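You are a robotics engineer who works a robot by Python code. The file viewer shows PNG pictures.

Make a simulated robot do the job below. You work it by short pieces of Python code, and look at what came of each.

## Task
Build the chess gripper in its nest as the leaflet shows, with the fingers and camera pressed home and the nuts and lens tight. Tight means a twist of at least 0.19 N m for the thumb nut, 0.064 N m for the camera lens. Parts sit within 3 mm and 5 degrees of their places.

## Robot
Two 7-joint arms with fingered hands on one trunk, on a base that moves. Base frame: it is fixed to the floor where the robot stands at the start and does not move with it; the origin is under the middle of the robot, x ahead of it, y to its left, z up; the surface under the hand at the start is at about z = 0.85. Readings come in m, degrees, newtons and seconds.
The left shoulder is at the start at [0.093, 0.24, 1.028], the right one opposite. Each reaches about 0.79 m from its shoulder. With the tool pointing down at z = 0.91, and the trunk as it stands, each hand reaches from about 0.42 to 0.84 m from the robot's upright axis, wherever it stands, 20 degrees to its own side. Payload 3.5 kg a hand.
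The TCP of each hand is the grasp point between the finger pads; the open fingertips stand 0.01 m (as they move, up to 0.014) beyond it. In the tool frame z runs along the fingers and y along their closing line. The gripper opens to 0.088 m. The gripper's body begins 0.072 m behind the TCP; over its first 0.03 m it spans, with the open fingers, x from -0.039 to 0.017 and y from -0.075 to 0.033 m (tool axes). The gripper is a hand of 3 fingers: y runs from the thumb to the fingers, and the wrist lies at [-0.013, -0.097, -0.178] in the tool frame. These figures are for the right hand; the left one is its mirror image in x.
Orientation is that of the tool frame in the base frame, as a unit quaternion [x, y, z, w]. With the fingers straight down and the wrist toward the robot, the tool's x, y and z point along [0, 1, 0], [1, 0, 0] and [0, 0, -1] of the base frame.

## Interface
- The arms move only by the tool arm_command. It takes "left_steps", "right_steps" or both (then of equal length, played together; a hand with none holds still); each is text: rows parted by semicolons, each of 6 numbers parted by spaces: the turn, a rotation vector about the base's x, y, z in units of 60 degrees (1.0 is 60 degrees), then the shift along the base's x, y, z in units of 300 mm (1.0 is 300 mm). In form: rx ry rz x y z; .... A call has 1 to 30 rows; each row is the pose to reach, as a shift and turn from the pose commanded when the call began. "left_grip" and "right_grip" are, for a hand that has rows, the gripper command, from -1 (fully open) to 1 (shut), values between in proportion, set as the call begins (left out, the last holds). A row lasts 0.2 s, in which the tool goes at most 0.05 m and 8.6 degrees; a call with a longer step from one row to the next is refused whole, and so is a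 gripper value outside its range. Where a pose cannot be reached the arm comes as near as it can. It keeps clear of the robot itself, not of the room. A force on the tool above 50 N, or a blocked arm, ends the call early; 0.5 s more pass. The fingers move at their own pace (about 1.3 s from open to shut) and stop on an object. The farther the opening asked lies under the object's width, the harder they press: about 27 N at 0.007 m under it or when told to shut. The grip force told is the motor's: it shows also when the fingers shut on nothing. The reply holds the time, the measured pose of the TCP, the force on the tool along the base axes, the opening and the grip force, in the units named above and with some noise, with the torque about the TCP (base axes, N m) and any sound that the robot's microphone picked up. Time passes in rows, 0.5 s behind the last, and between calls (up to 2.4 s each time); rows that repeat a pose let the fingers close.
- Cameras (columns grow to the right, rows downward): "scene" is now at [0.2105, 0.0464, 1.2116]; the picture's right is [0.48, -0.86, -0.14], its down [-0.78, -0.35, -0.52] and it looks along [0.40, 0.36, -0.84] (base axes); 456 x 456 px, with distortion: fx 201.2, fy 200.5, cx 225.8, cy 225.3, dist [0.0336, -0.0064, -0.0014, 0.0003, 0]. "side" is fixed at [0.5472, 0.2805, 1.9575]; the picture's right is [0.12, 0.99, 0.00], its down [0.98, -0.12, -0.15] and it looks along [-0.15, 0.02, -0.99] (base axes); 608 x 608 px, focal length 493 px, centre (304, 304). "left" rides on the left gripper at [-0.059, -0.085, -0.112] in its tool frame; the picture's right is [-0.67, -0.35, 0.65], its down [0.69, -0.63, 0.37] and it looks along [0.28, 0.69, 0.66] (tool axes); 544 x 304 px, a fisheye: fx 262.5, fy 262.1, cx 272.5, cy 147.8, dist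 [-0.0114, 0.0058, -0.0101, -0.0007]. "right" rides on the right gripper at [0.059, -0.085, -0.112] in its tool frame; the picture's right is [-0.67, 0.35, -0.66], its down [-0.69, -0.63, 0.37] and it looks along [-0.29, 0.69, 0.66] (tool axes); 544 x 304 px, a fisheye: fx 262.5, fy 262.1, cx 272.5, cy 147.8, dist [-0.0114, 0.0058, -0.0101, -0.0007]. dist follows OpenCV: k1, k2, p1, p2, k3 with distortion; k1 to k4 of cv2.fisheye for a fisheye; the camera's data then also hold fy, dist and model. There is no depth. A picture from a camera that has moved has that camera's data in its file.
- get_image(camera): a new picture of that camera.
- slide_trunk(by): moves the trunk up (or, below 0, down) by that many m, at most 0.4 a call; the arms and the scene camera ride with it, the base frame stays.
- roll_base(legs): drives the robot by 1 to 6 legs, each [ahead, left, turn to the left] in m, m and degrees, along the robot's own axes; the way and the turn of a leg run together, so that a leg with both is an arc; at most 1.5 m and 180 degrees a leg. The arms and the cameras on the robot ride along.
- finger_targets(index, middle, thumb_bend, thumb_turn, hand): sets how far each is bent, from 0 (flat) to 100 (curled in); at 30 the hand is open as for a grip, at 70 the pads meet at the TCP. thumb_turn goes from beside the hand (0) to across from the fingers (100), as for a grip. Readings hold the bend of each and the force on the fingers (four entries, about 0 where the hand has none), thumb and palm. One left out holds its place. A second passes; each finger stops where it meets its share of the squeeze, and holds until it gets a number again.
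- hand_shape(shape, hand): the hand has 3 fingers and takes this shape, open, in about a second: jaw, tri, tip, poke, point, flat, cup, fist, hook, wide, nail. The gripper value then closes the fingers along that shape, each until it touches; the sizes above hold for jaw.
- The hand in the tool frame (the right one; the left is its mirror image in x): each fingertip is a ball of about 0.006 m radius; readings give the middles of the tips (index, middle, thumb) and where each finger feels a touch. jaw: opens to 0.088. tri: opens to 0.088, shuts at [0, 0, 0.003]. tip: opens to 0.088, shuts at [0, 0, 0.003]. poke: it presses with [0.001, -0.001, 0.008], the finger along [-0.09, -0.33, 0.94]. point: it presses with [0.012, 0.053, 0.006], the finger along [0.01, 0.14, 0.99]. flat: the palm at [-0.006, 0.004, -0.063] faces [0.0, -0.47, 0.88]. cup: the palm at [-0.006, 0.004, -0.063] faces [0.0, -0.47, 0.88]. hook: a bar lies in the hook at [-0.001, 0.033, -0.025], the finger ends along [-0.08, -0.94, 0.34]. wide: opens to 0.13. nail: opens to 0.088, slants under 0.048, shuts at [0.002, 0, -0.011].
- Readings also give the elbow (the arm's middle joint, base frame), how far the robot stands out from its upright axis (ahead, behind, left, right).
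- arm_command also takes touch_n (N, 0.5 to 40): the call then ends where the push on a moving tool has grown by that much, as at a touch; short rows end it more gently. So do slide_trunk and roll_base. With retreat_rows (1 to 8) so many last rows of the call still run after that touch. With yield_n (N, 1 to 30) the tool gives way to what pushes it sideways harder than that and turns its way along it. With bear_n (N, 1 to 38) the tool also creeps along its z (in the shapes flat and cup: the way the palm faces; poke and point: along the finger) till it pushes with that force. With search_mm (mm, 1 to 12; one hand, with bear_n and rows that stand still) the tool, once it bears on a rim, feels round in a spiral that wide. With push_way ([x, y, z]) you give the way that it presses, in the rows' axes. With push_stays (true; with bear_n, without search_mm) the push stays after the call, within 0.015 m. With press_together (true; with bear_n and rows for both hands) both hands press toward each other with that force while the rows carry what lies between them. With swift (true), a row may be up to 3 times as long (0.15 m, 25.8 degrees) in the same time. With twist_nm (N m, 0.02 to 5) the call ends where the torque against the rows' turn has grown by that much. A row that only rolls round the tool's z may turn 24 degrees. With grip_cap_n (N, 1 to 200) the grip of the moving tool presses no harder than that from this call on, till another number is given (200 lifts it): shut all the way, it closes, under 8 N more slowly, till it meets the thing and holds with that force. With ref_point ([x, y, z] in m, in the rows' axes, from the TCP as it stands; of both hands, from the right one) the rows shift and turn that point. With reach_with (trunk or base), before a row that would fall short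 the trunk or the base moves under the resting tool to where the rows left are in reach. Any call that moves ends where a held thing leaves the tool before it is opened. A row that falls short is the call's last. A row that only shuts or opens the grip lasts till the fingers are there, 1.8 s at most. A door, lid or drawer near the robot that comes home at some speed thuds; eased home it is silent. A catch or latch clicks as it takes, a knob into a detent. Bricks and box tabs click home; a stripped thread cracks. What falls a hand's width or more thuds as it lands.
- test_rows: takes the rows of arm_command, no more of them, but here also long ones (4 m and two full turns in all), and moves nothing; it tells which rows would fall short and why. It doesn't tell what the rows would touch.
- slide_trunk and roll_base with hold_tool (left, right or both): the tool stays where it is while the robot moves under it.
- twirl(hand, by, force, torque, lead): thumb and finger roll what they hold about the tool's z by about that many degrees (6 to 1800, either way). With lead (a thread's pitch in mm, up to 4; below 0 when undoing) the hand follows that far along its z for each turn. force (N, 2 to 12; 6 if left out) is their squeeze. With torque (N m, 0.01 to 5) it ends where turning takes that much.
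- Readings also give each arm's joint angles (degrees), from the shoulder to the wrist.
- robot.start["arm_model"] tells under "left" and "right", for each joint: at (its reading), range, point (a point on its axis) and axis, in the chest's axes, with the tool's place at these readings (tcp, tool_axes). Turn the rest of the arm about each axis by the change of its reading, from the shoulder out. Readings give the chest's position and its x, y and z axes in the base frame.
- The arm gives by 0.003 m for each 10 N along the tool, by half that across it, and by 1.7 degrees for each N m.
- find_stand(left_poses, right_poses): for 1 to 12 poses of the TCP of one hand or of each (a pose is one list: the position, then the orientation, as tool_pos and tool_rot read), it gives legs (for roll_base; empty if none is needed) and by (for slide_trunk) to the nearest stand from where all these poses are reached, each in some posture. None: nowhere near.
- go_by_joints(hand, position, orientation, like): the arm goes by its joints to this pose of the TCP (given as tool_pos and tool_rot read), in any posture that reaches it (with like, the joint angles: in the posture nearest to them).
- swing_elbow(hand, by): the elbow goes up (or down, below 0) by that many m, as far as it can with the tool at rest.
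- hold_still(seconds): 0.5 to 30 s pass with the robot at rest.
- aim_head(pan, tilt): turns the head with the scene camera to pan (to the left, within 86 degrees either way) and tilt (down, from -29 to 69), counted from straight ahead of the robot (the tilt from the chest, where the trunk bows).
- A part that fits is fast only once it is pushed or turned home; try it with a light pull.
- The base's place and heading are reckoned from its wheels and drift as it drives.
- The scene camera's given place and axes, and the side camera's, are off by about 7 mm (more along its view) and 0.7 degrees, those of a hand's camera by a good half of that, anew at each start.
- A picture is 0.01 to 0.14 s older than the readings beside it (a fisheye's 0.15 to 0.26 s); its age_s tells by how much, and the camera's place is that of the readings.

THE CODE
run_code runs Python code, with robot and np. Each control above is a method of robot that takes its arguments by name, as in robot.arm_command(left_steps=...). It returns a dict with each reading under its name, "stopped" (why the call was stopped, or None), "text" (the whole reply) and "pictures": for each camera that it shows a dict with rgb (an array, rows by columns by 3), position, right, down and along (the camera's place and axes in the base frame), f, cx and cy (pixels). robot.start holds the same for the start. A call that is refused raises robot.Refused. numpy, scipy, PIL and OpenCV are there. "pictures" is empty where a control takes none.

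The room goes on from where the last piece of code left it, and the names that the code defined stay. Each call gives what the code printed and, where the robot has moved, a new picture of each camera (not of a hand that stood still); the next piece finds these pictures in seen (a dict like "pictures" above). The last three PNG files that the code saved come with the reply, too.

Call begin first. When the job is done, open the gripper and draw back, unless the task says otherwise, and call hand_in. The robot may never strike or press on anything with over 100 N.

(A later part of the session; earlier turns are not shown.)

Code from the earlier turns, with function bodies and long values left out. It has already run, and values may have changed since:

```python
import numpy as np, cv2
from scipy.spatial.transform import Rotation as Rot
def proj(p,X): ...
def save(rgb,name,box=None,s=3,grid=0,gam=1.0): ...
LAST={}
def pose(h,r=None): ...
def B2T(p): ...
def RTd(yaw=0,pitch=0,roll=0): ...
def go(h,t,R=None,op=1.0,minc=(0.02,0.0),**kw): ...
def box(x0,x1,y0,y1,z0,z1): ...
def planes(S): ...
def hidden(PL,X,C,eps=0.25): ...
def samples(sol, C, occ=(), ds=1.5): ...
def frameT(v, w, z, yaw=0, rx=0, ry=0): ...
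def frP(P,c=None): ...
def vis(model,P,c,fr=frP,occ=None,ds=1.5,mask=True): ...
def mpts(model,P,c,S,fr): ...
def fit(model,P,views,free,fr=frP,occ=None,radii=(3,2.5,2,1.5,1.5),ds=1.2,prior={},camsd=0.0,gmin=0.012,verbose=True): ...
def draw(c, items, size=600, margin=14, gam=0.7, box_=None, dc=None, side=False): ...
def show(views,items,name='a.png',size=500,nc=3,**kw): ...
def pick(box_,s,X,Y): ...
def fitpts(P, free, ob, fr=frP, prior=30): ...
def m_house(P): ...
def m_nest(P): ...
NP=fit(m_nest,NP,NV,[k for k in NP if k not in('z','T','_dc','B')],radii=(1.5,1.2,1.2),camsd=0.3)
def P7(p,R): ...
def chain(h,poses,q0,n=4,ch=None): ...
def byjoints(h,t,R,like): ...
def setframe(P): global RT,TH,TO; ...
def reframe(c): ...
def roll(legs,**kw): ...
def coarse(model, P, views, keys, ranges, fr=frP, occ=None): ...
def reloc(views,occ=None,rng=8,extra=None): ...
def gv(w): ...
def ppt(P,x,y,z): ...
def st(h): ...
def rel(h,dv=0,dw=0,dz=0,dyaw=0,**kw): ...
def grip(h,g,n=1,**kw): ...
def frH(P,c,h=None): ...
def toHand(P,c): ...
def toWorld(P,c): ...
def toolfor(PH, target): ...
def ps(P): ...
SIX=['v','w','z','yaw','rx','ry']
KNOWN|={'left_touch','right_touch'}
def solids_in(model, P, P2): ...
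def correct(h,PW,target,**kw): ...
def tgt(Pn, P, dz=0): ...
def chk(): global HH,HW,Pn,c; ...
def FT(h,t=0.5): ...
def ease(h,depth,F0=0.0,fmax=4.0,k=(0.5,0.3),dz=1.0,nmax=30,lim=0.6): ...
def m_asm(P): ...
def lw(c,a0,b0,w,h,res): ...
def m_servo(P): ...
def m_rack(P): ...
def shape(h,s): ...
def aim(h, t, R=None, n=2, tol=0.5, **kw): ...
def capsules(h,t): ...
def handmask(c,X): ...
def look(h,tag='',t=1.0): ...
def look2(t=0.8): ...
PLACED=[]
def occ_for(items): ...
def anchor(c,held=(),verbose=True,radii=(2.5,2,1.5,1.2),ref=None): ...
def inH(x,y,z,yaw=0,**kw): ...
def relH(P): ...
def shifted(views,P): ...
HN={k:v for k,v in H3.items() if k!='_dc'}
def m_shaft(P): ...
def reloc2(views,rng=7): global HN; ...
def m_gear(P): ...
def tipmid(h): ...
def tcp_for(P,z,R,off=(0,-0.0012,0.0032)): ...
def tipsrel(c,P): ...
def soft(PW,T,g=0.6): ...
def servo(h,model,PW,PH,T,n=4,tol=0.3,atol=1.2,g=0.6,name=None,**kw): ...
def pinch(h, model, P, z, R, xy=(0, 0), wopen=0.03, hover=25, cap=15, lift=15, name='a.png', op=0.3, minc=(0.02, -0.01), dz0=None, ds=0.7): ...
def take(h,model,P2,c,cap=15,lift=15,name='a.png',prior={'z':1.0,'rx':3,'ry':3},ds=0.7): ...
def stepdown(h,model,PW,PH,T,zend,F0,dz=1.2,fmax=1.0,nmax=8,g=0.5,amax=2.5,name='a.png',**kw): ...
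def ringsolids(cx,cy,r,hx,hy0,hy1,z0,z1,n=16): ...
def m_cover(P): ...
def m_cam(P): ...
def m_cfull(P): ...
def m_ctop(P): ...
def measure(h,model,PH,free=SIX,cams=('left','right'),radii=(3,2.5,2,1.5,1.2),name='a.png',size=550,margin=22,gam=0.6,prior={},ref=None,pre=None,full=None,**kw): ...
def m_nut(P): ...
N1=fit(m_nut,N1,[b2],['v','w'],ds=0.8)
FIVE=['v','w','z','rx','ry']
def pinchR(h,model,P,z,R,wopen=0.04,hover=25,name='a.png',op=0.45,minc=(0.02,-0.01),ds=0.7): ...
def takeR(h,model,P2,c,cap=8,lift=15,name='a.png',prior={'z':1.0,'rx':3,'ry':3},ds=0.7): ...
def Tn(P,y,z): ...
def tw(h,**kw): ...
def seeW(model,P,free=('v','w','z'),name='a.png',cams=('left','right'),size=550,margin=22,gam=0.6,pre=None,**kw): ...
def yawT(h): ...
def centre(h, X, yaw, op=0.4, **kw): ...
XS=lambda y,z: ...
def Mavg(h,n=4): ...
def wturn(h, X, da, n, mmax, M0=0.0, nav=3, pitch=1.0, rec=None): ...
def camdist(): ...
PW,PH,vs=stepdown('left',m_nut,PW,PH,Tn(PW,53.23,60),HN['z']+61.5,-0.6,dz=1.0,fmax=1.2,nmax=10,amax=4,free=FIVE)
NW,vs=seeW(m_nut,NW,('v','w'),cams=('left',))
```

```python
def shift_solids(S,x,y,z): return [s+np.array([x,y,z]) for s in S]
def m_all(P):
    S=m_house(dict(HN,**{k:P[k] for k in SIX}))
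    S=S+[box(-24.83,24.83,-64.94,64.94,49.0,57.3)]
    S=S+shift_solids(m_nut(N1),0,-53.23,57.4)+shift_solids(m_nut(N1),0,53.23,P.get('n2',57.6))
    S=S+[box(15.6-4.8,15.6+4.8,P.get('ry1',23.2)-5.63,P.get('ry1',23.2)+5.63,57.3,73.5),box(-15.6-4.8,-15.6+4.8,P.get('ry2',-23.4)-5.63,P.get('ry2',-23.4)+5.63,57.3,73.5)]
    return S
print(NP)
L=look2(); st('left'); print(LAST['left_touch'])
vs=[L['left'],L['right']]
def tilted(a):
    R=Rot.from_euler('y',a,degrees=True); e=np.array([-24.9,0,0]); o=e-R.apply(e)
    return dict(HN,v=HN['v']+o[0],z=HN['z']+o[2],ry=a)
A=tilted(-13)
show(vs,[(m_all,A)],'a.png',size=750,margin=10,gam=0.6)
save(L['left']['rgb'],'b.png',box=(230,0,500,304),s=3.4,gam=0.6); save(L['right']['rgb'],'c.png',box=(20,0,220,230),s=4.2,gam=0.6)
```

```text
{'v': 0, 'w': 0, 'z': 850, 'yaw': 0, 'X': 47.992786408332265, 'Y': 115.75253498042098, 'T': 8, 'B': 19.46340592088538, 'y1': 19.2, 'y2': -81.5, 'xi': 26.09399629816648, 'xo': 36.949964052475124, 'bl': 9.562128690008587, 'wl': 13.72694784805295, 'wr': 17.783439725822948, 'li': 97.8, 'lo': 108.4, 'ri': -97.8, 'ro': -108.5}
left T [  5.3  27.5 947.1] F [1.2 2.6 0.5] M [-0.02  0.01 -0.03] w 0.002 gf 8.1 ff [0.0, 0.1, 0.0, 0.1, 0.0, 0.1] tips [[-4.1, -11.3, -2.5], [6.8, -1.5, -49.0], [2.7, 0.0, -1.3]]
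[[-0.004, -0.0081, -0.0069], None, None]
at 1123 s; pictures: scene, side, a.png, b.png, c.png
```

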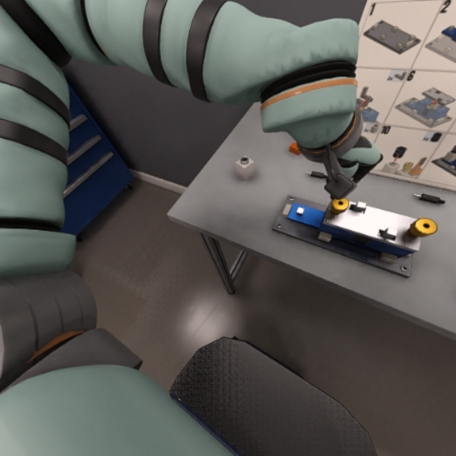

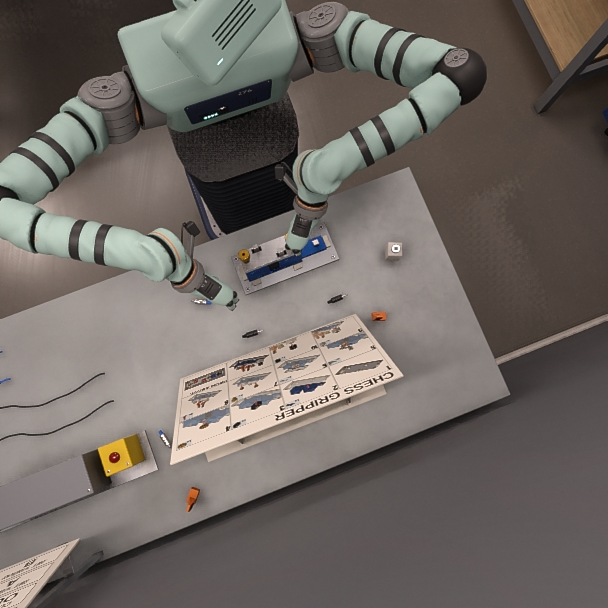

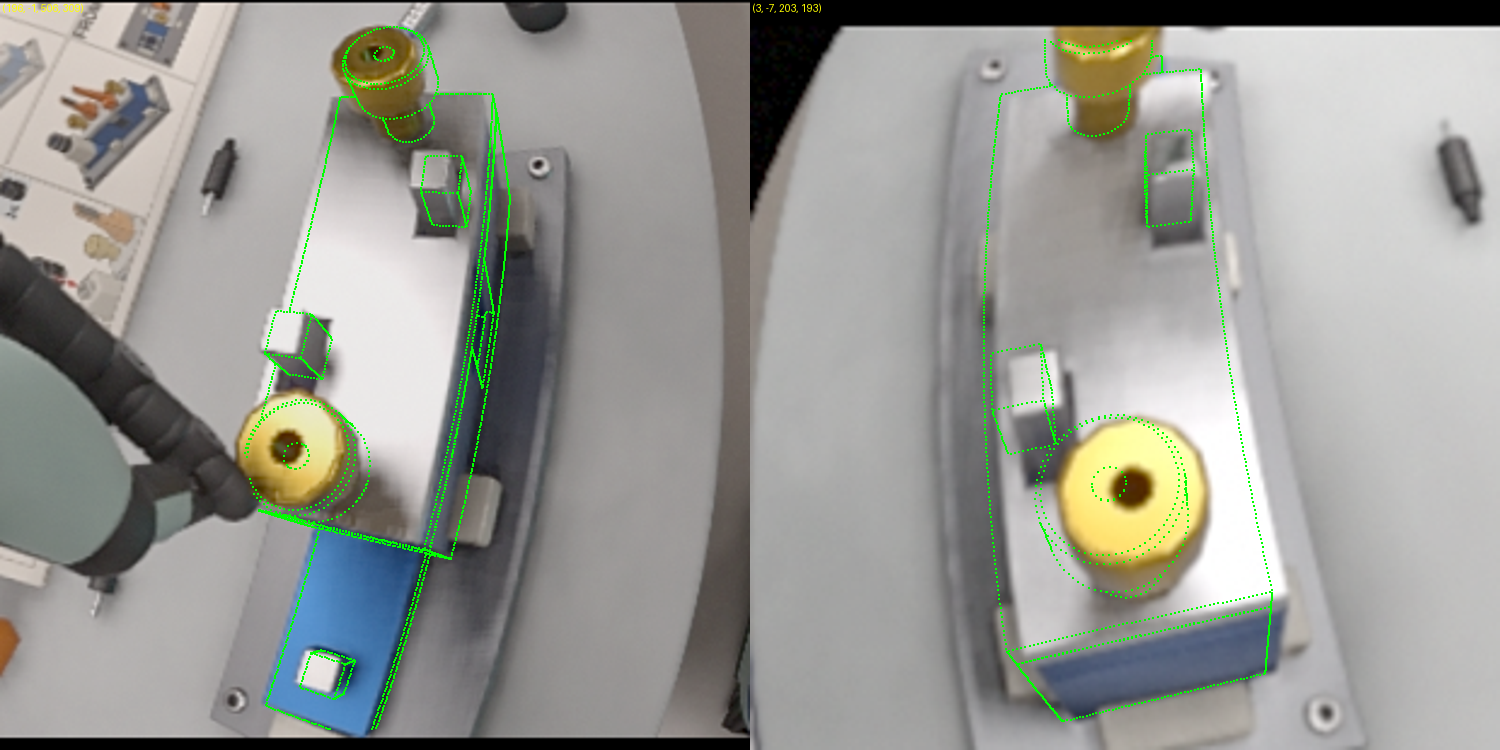

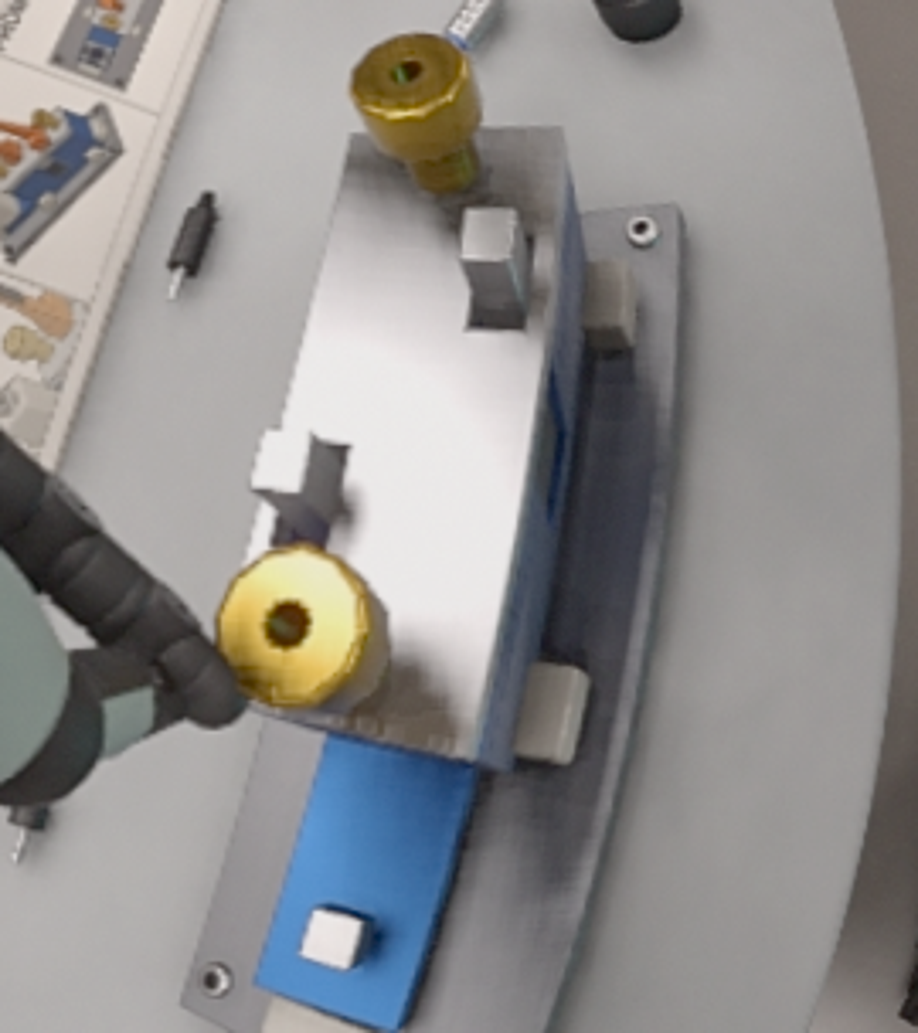

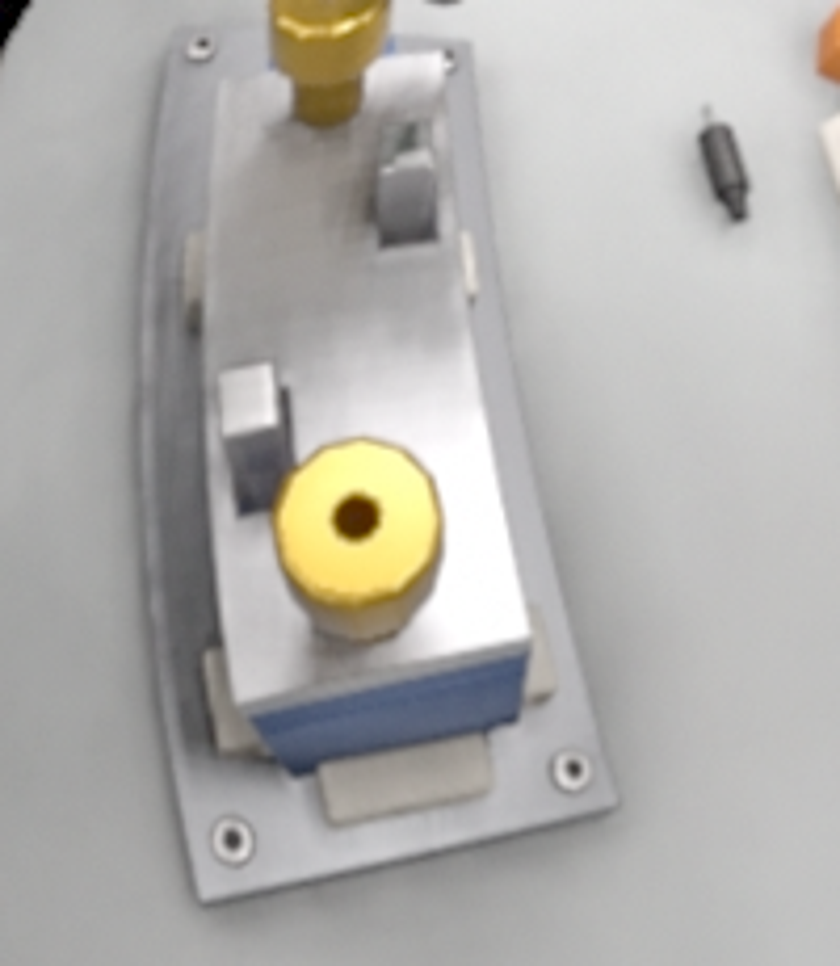

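```python
def fitall(A,views,rng=None):
    oc=occ_for([(m_nest,NP)])
    if rng is not None:
        best=None
        for a in rng:
            Q=tilted(a); Q['v']+=1.0*min(1,abs(a)/8)
            Q=fit(m_all,Q,views,['v','z'],occ=oc,radii=(2,1.5),verbose=False,ds=2.5,prior={'v':1,'z':1}); Q.pop('_dc')
            s=score(m_all,Q,views,oc)
            if best is None or s>best[0]: best=(s,Q)
        A=best[1]
    Q=fit(m_all,A,views,SIX,occ=oc,radii=(3,2.5,2,1.5,1.2),ds=2.0,verbose=False,camsd=0.3); Q.pop('_dc'); print('housing',ps(Q)); return Q
def score(model,Q,views,oc):
    s=0
    for c in views:
        im=cv2.GaussianBlur((np.asarray(c['rgb'],np.float32)/255)**0.75,(0,0),0.8); gx=cv2.Sobel(im,-1,1,0)/8; gy=cv2.Sobel(im,-1,0,1)/8
        S=vis(model,Q,c,frP,oc,2.0); X,E=mpts(model,Q,c,S,frP); uv=proj(c,X); t=proj(c,X+E*1e-5)-uv; t/=np.linalg.norm(t,axis=1)[:,None]+1e-12
        u=uv.astype(np.float32)[None]; a=cv2.remap(gx,u[...,0],u[...,1],1)[0]; b=cv2.remap(gy,u[...,0],u[...,1],1)[0]
        s+=np.minimum(np.linalg.norm(-a*t[:,1:2]+b*t[:,0:1],axis=1),0.08).mean()
    return s
A=fitall(A,vs,rng=[-14,-12,-10])
for i in range(3):
    rel('left',dv=2.5,dz=-0.6,step=0.001); L=look2(); st('left')
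    vs=[L['left'],L['right']]; A=fitall(A,vs,rng=np.arange(-12,0.1,2))
show(vs,[(m_all,A)],'a.png',size=750,margin=10,gam=0.6)
```

```text
housing v=1.87 w=-32.73 z=863.85 yaw=-0.00 rx=-0.03 ry=-12.43
left T [  7.6  27.9 944.6] F [0.2 1.8 0.5] M [ 0.01  0.02 -0.08] w 0.002 gf 8.3 ff [0.1, 0.0, 0.0, 0.0, 0.0, 0.0] tips [[-4.1, -11.3, -2.5], [6.8, -1.5, -49.0], [2.7, 0.0, -1.3]]
housing v=1.74 w=-32.23 z=863.22 yaw=-0.07 rx=-0.05 ry=-12.19
left T [  8.3  28.  945.2] F [0.1 0.6 0.2] M [ 0.    0.   -0.01] w 0.002 gf 8.1 ff [0.0, 0.0, 0.0, 0.0, 0.0, 0.0] tips [[-4.1, -11.3, -2.5], [6.8, -1.5, -49.0], [2.7, 0.0, -1.3]]
housing v=0.80 w=-31.68 z=862.56 yaw=-0.04 rx=0.28 ry=-12.08
left T [ 11.9  27.3 943.6] F [ 0.1 -0.1 -0.1] M [0.   0.01 0.  ] w 0.002 gf 8.1 ff [0.1, 0.0, 0.0, 0.1, 0.0, 0.0] tips [[-4.1, -11.3, -2.5], [6.8, -1.5, -49.0], [2.7, 0.0, -1.3]]
housing v=1.22 w=-31.68 z=862.96 yaw=-0.10 rx=0.18 ry=-11.97
at 1128 s; pictures: scene, left, side, a.png
```

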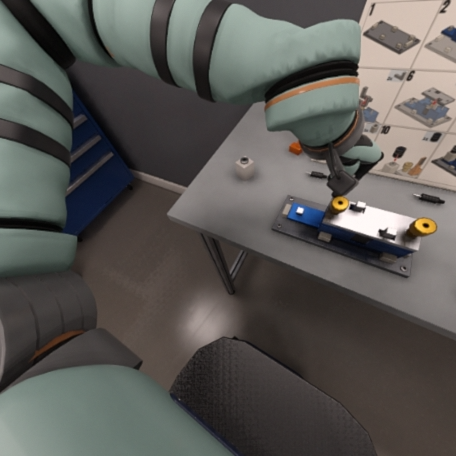

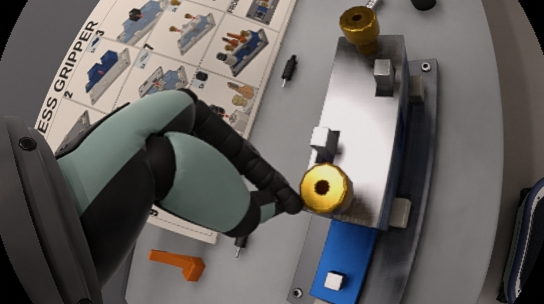

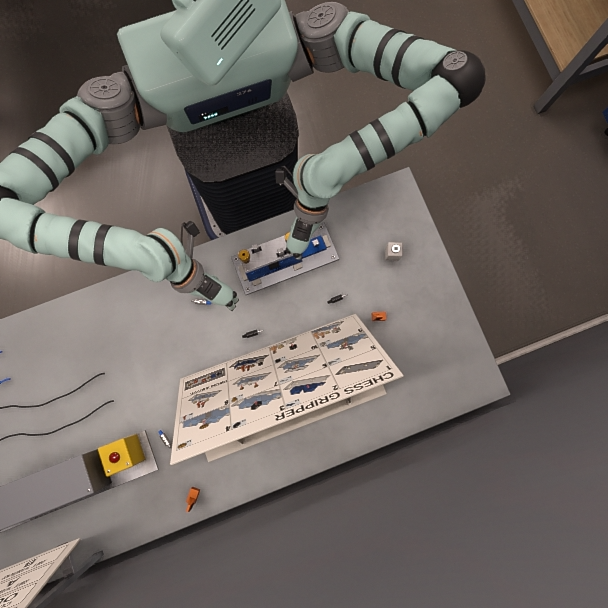

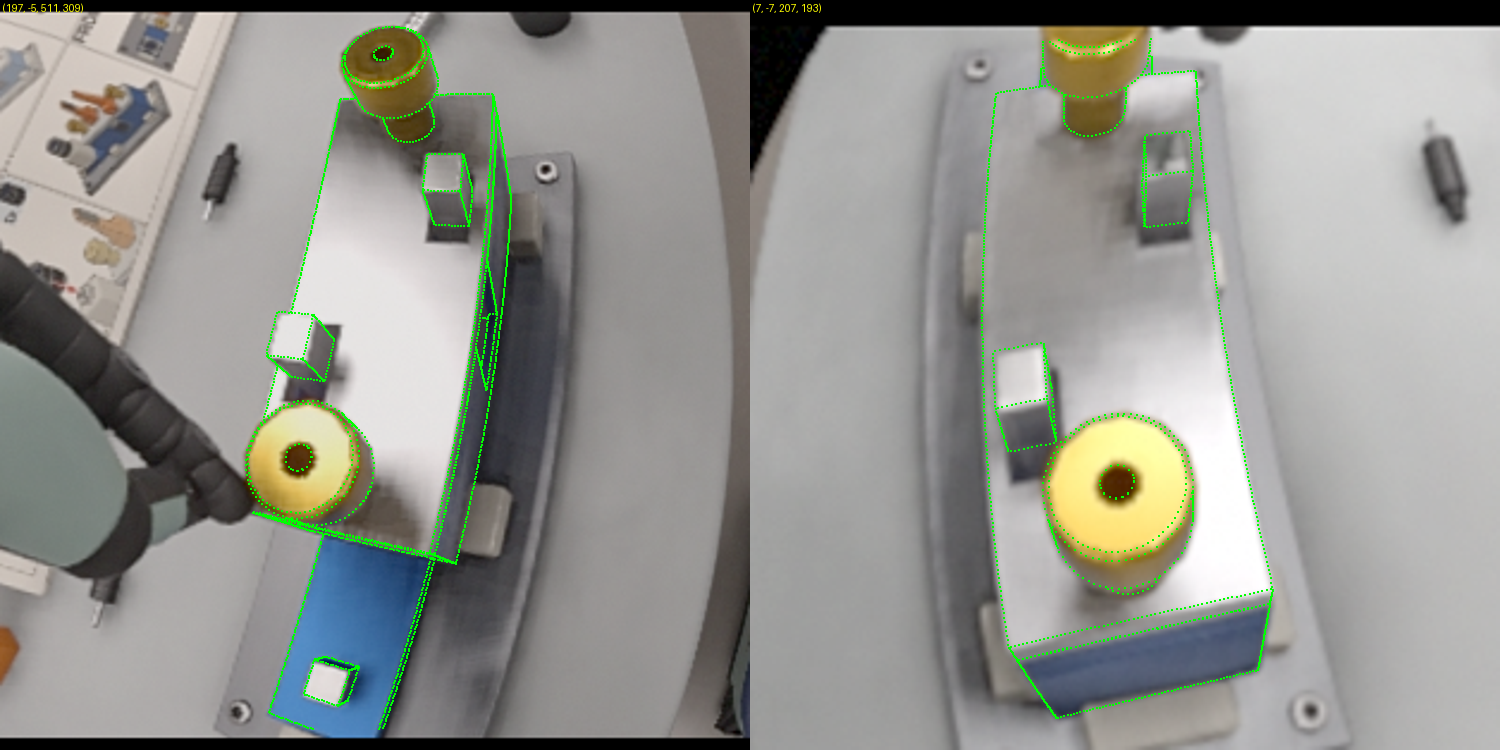

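```python
rel('left',dv=4,dz=8,step=0.003); rel('left',dz=27,step=0.008)
shape('left','tip'); grip('left',gv(0.04),grip_cap_n=6)
Xn=ppt(A,0,53.23,57.6+22.5); print(Xn)
centre('left',Xn+[0,0,0.03],-5)
L=look2(); vs=[L['left'],L['right']]; A=fitall(A,vs)
Xn=ppt(A,0,53.23,57.6+22.5); print(Xn)
r=centre('left',Xn,-5,touch_n=2)
L=look2(); vs=[L['left'],L['right']]; A=fitall(A,vs); print(tipsrel(vs[0],A)); st('left')
show(vs,[(m_all,A)],'a.png',size=750,margin=10,gam=0.6)
```

```text
left T [ 16.2  27.9 978.2] F [ 0.1 -0.5 -0.1] M [-0.02  0.01  0.  ] w 0.0784 gf 0.0 ff [0.0, 0.0, 0.1, 0.0, 0.1, 0.0] tips [[0.3, 45.7, 3.6], [6.8, -3.4, -39.1], [0.0, -50.0, 1.6]]
left T [ 16.2  27.9 978.2] F [-0.2 -0.3  0.4] M [-0.03  0.04 -0.05] w 0.0393 gf 0.1 ff [0.1, 0.1, 0.1, 0.0, 0.0, 0.0] tips [[0.0, 25.7, 2.8], [6.7, -3.6, -40.3], [-0.6, -27.0, 2.9]]
[-0.0153  0.0213  0.9415]
housing v=1.07 w=-31.72 z=862.83 yaw=-0.05 rx=0.40 ry=-12.12
[-0.0158  0.021   0.9415]
housing v=1.69 w=-32.22 z=862.60 yaw=-0.00 rx=0.34 ry=-12.01
[[ 24.5  50.1  73.3]
 [  5.4  59.8 121.3]
 [-26.9  54.4  84. ]]
left T [-15.3  19.5 942.2] F [-0.1 -0.1 -0.1] M [ 0.   -0.03 -0.02] w 0.0392 gf 0.2 ff [0.0, 0.0, 0.0, 0.0, 0.0, 0.0] tips [[0.0, 25.7, 2.8], [6.7, -3.6, -40.3], [-0.6, -27.0, 2.9]]
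at 1140 s; pictures: scene, left, side, a.png
```

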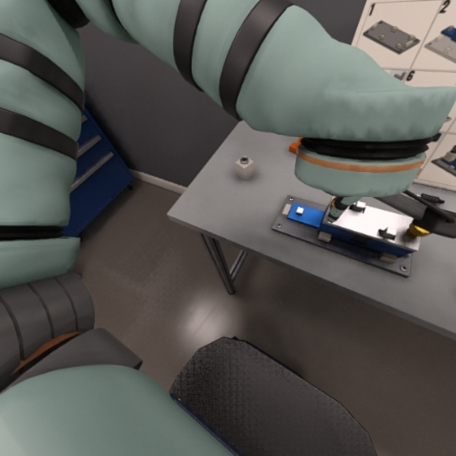

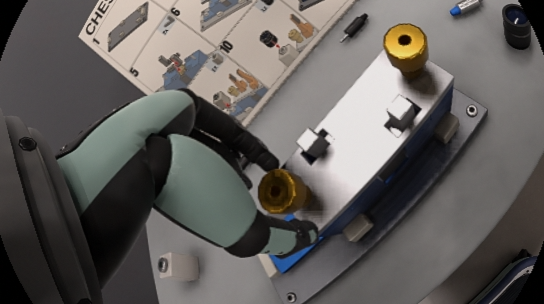

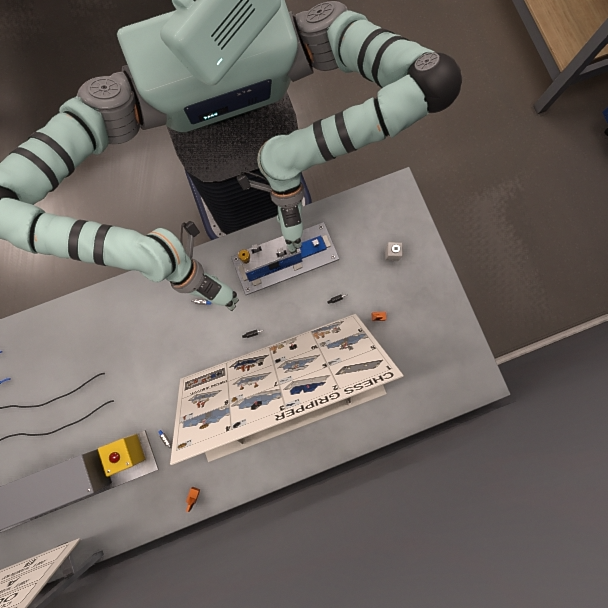

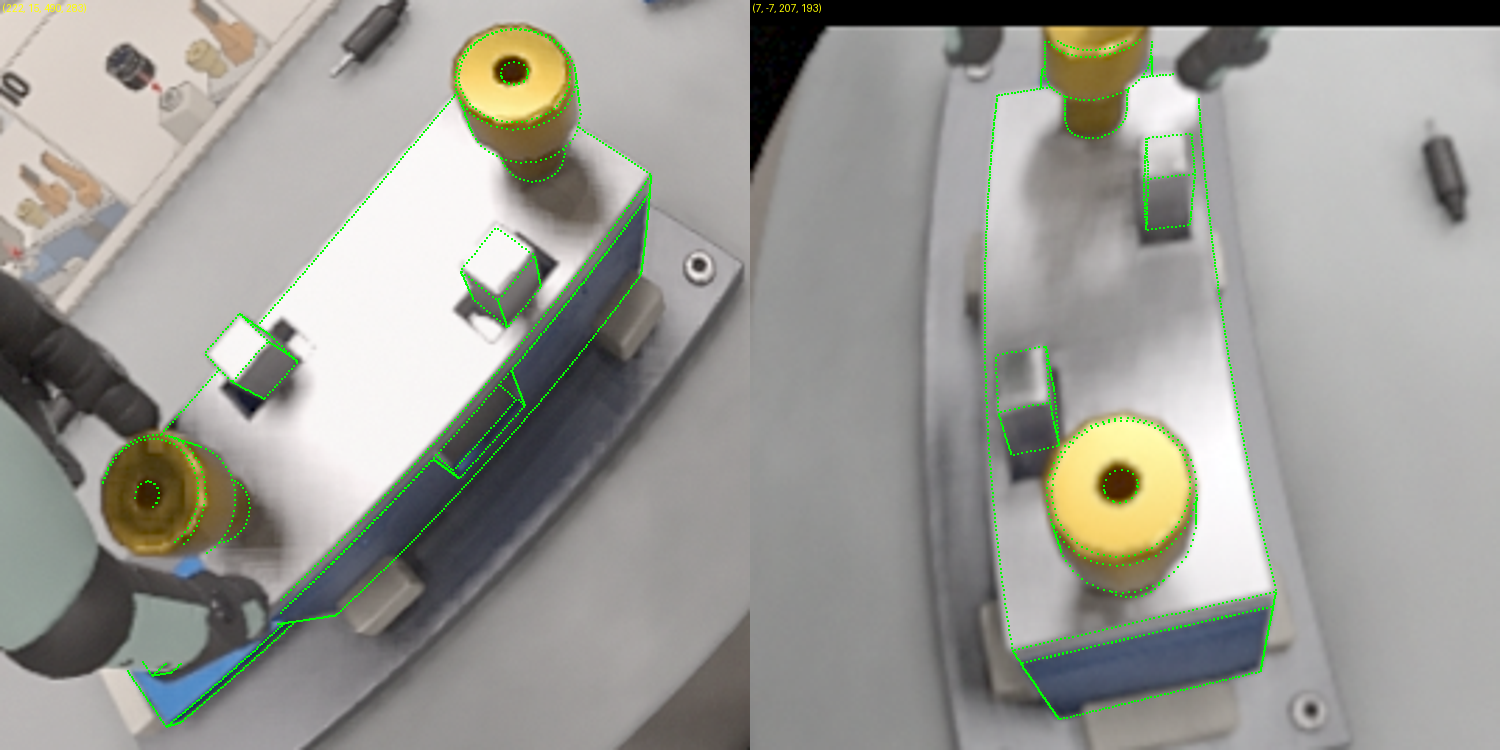

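```python
rel('left',dw=1.0,dz=1.0)
grip('left',gv(0.028))
for i in range(8):
    rel('left',dv=1.5,dz=-0.2,step=0.001); F,M=FT('left'); print(i,(B2T(pose('left')[0])*1000).round(1),F.round(1),LAST['left_finger forces'])
    if np.linalg.norm(F)>3.5: break
L=look2(); vs=[L['left'],L['right']]; A=fitall(A,vs,rng=np.arange(-12,0.1,2)); print(tipsrel(vs[0],A)); st('left')
show(vs,[(m_all,A)],'a.png',size=750,margin=10,gam=0.6)
```

```text
left T [-15.2  21.8 944.4] F [ 0.3  0.2 -0.1] M [-0.01 -0.03  0.01] w 0.03 gf 0.0 ff [0.1, 0.0, 0.1, 0.0, 0.0, 0.1] tips [[-0.7, 19.8, 3.6], [6.7, -3.6, -40.3], [0.5, -20.5, 2.5]]
0 [-13.6  21.3 944.7] [ 0.4 -0.2  0.1] [0.1, 0.1, 0.0, 0.0, 0.1, 0.1]
1 [-12.2  20.7 942.8] [-0.2  0.2  0. ] [0.0, 0.0, 0.0, 0.0, 0.5, 0.0]
2 [-11.2  21.7 943.7] [-2.  -0.3  0.4] [0.0, 0.1, 0.0, 0.1, 2.0, 0.0]
3 [ -9.2  20.5 943.6] [-3.4 -0.5 -0. ] [0.0, 0.0, 0.1, 0.1, 4.0, 0.0]
4 [ -6.7  21.2 942.4] [ 2.8 -0.1 -1.3] [3.6, 0.0, 0.0, 0.1, 0.1, 0.0]
5 [ -4.1  20.5 943.2] [ 3.9  1.3 -0.6] [4.2, 0.0, 0.0, 0.1, 0.0, 0.0]
housing v=0.06 w=-31.96 z=858.20 yaw=0.33 rx=0.25 ry=-0.29
[[ 16.6  51.1  79.9]
 [ -6.7  60.2 125. ]
 [-24.8  54.8  81.2]]
left T [ -4.1  20.7 943.6] F [ 4.2  0.8 -0.1] M [-0.02 -0.03  0.02] w 0.0257 gf 0.0 ff [4.4, 0.0, 0.1, 0.1, 0.1, 0.0] tips [[0.1, 20.6, 4.8], [6.7, -3.6, -40.3], [-0.2, -21.0, 3.6]]
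at 1150 s; pictures: scene, left, side, a.png
```

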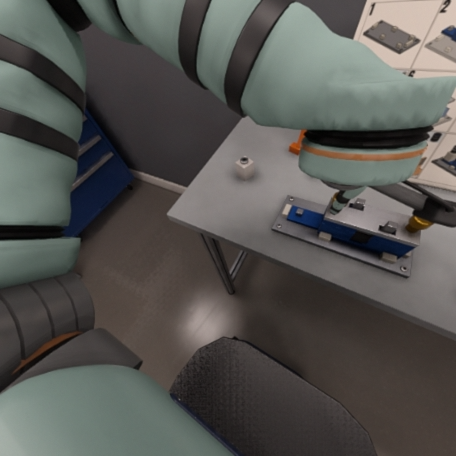

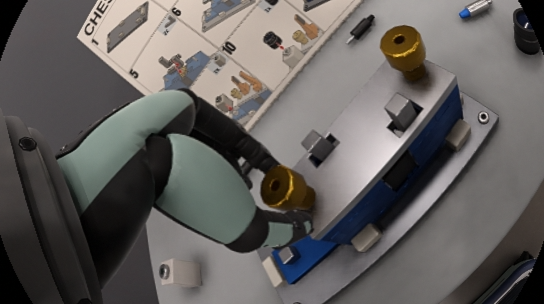

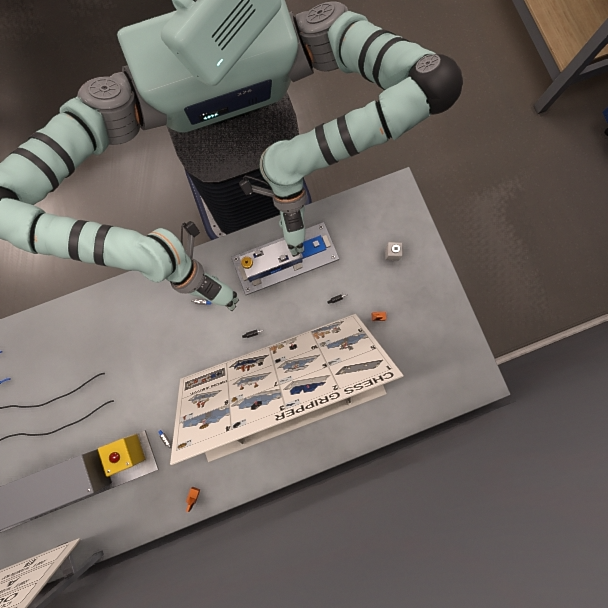

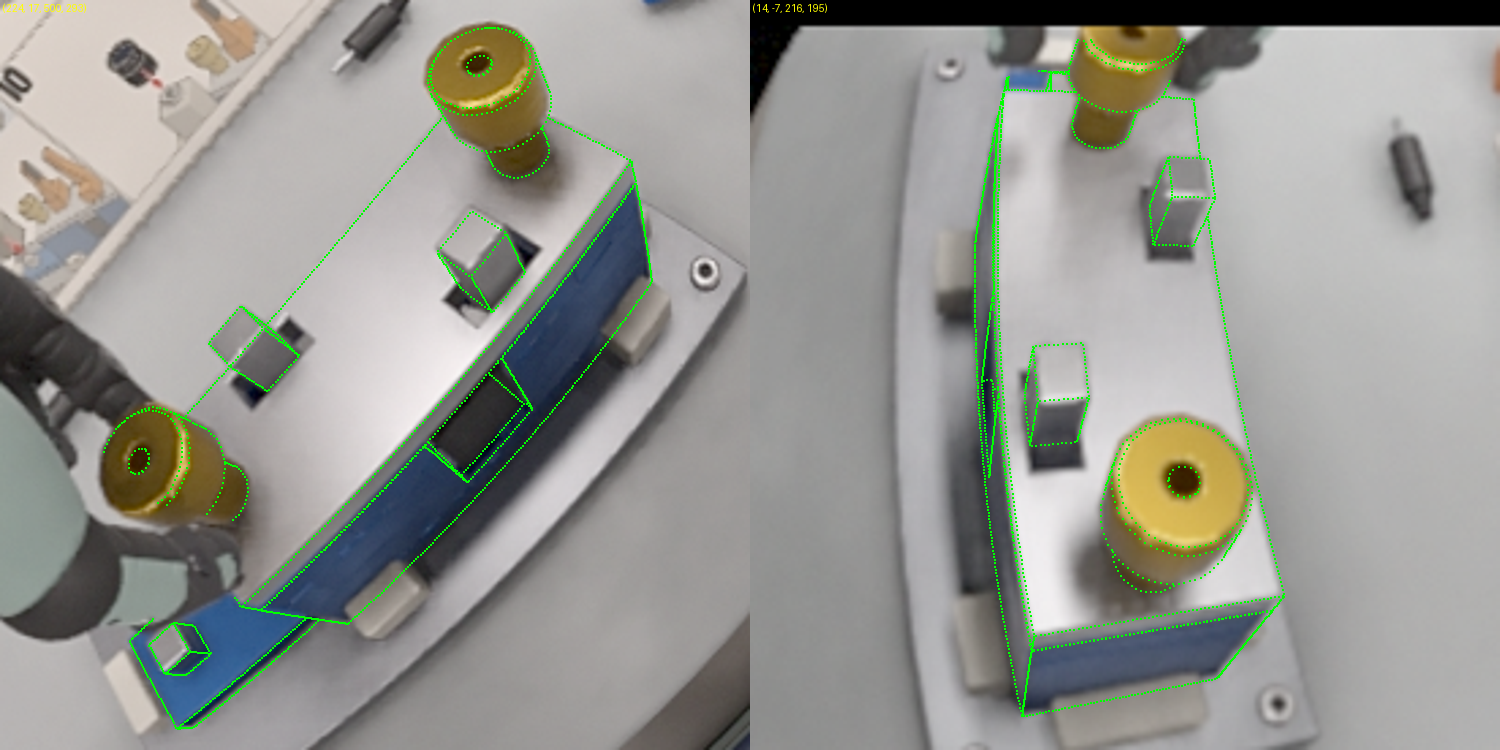

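```python
rel('left',dv=4.5,step=0.001); print(FT('left'))
grip('left',gv(0.036))
print(KNOWN); print([k for k in LAST if 'sound' in k or 'heard' in k or 'mic' in k])
go('right',np.array([0.062,-0.10,0.97]),RTd(35),op=0.15,step=0.012)
V=[]
L=look2(); V+=[L['left'],L['right']]
centre('left',ppt(HN,0,53.0,57.6+23.5),-25)
c=look('left'); V.append(c)
A=fitall(A,V)
A2=fit(m_all,dict(A,rx=0,ry=0,n2=57.6,ry1=23.2,ry2=-23.4),V,['v','w','z','yaw','n2','ry1','ry2'],occ=occ_for([(m_nest,NP)]),radii=(2,1.5,1.2),ds=1.5,camsd=0.4)
Nn=fit(m_nest,dict(NP),V,['v','w','yaw'],occ=occ_for([(m_all,A2)]),radii=(2,1.5,1.2),camsd=0.4)
show(V,[(m_all,A2)],'a.png',size=600,margin=10,gam=0.6)
```

```text
(array([ 1.198 ,  0.4891, -0.51  ]), array([ 0.0097, -0.0025,  0.03  ]))
left T [ -0.7  22.1 942.9] F [ 0.3 -0.1  0.3] M [-0.02 -0.01 -0.01] w 0.0347 gf 0.2 ff [0.0, 0.1, 0.0, 0.0, 0.0, 0.1] tips [[-0.5, 24.4, 2.3], [6.7, -3.6, -40.3], [-0.5, -23.9, 2.8]]
{'right_contact_force', 'pictures', 'right_fingertips', 'left_tool_pos', 'right_tool_rot', 'left_gripper_width', 'robot x, y, heading', 'chest axes', 'right_finger forces', 'left_contact_force', 'stands out', 'left_fingertips', 'left_finger forces', 'right_gripper_width', 'left_bend', 'left_joint angles', 'right_tool_pos', 'right_joint angles', 'right_shape', 'left_finger_force', 'left_touch', 'time_s', 'chest position', 'right_bend', 'arm_model', 'head pan, tilt', 'left_elbow', 'right_finger_force', 'right_elbow', 'left_moment', 'text', 'right_touch', 'trunk travel left (down, up)', 'left_tool_rot', 'stopped', 'left_mean force', 'right_mean force', 'right_moment', 'left_shape'}
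[]
housing v=0.57 w=-31.43 z=858.36 yaw=0.44 rx=0.23 ry=-0.37
fit n 3044 med px 0.32 inl 0.76 v=0.17(0.23) w=-31.33(0.23) z=858.43(0.24) yaw=0.28(0.02) n2=57.47(0.09) ry1=23.47(0.10) ry2=-23.52(0.09)
 cam shifts [[-0.0, 0.2, 0.0], [-0.6, 0.5, 0.4], [0.6, -0.7, -0.4]]
fit n 1840 med px 0.22 inl 0.83 v=0.73(0.23) w=-0.17(0.23) yaw=0.20(0.02)
 cam shifts [[-0.1, -0.1, 0.2], [-0.5, 0.8, -0.3], [0.6, -0.7, -0.2]]
at 1157 s; pictures: scene, right, left, side, a.png
```

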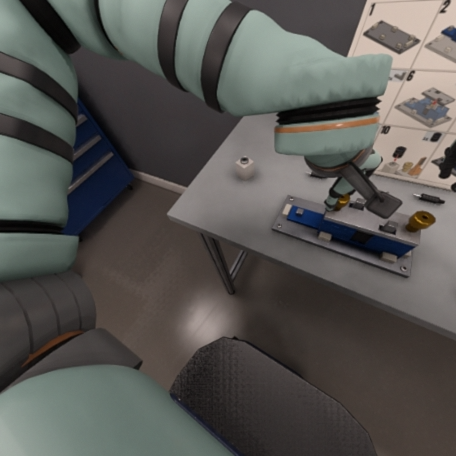

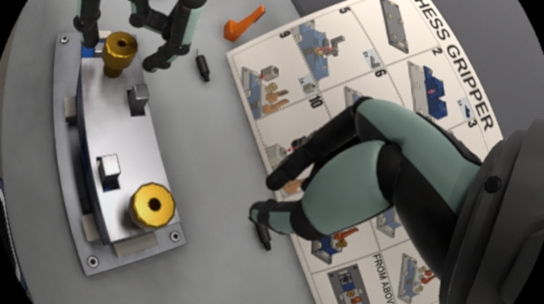

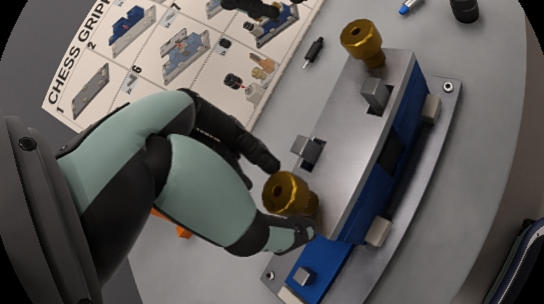

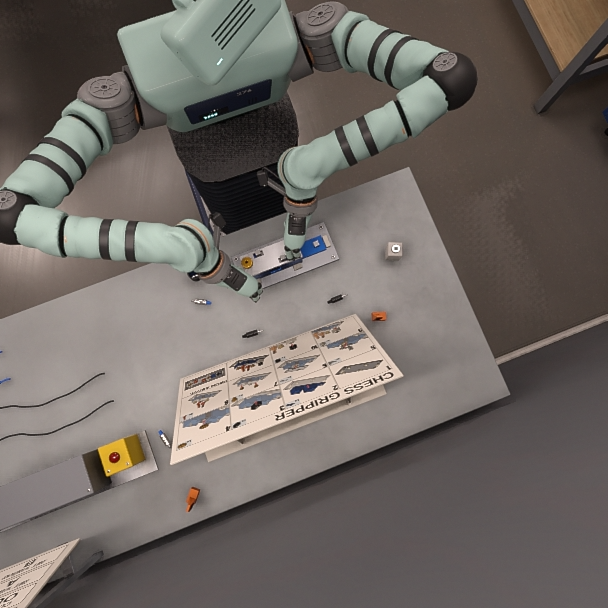

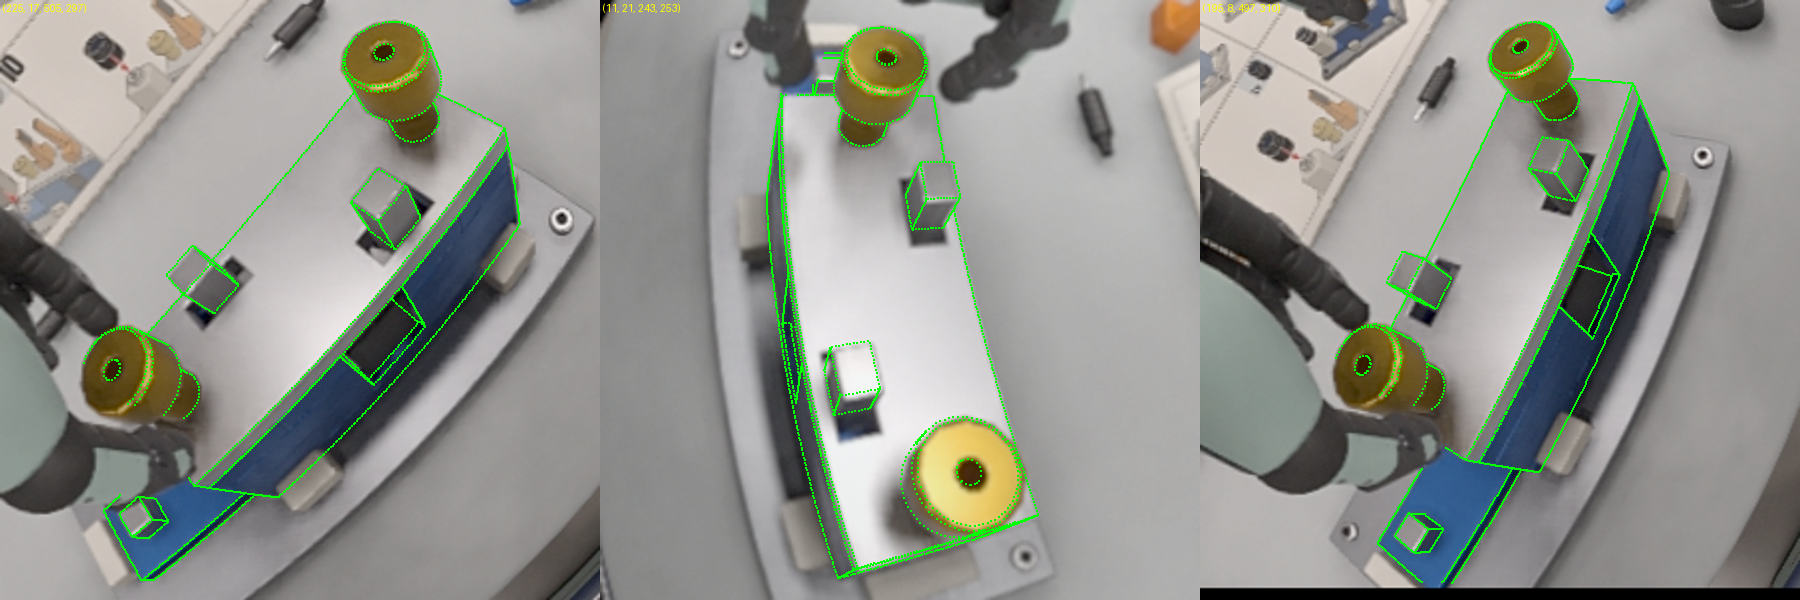

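```python
def moveHousing(A):
    global HN
    o0,R0=frP(HN); H2=dict(HN); H2.update(v=A['v'],w=A['w'],yaw=A['yaw']); dy=H2['yaw']-HN['yaw']; D=Rot.from_euler('z',dy,degrees=True)
    for m,P in PLACED:
        d=D.apply([P['v']-HN['v'],P['w']-HN['w'],0]); P.update(v=H2['v']+d[0],w=H2['w']+d[1],yaw=P['yaw']+dy)
    HN.update(H2)
moveHousing(A2); print(ps(HN))
for m,P in PLACED: print(m.__name__,relH(P))
go('right',np.array([0.05,-0.19,0.98]),RTd(35),op=0.15,step=0.015)
centre('left',ppt(HN,0,53.23,57.5+23.5+30),20)
shape('left','jaw'); grip('left',gv(0.04))
r=centre('left',ppt(HN,0,53.23,57.5+23.5),20,touch_n=2)
NW=dict(N1,**inH(0,53.23,57.5))
c=anchor(look('left'),[(m_nut,NW)]); print(tipsrel(c,NW)); st('left')
show([c],[(m_nut,NW)],'a.png',size=600,margin=30,gam=0.6)
```

```text
v=0.17 w=-31.33 z=858.27 yaw=0.28 rx=0.00 ry=0.00
m_servo x=-0.26 y=0.80 z=9.94 yaw=0.49 rx=0.00 ry=0.00
m_gear x=-0.03 y=0.21 z=39.18 yaw=-1.86 rx=0.00 ry=0.00
m_rack x=15.72 y=23.16 z=38.98 yaw=178.63 rx=0.37 ry=1.00
m_rack x=-15.60 y=-23.40 z=39.17 yaw=-0.03 rx=0.18 ry=0.68
m_cfull x=-0.08 y=0.12 z=49.05 yaw=-0.27 rx=0.00 ry=0.00
m_nut x=0.00 y=-53.23 z=57.50 yaw=0.00 rx=0.00 ry=0.00
left T [  0.1  21.3 971.2] F [-0.1  0.3 -0.3] M [ 0.01  0.02 -0.01] w 0.0792 gf 0.0 ff [0.0, 0.0, 0.0, 0.0, 0.0, 0.0] tips [[-5.6, 48.4, 1.9], [8.6, 49.9, 3.2], [0.1, -49.7, 0.5]]
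left T [  2.3  22.  971. ] F [ 0.7 -0.  -0.1] M [-0.01  0.   -0.02] w 0.0407 gf 0.0 ff [0.1, 0.1, 0.0, 0.0, 0.1, 0.1] tips [[-4.9, 26.0, 3.4], [9.2, 26.2, 3.5], [0.1, -26.5, 1.7]]
anchor left [ 0.6 -0.9  0.3]; [[ 27.    4.9  21.2]
 [ 22.5  18.3  21.1]
 [-24.1  -7.8  23.2]]
left T [  1.2  22.2 940.8] F [0.3 0.  0. ] M [ 0.    0.01 -0.02] w 0.0407 gf 0.0 ff [0.0, 0.0, 0.1, 0.0, 0.1, 0.0] tips [[-4.9, 26.0, 3.4], [9.2, 26.2, 3.5], [0.1, -26.5, 1.7]]
at 1170 s; pictures: scene, right, left, side, a.png
```

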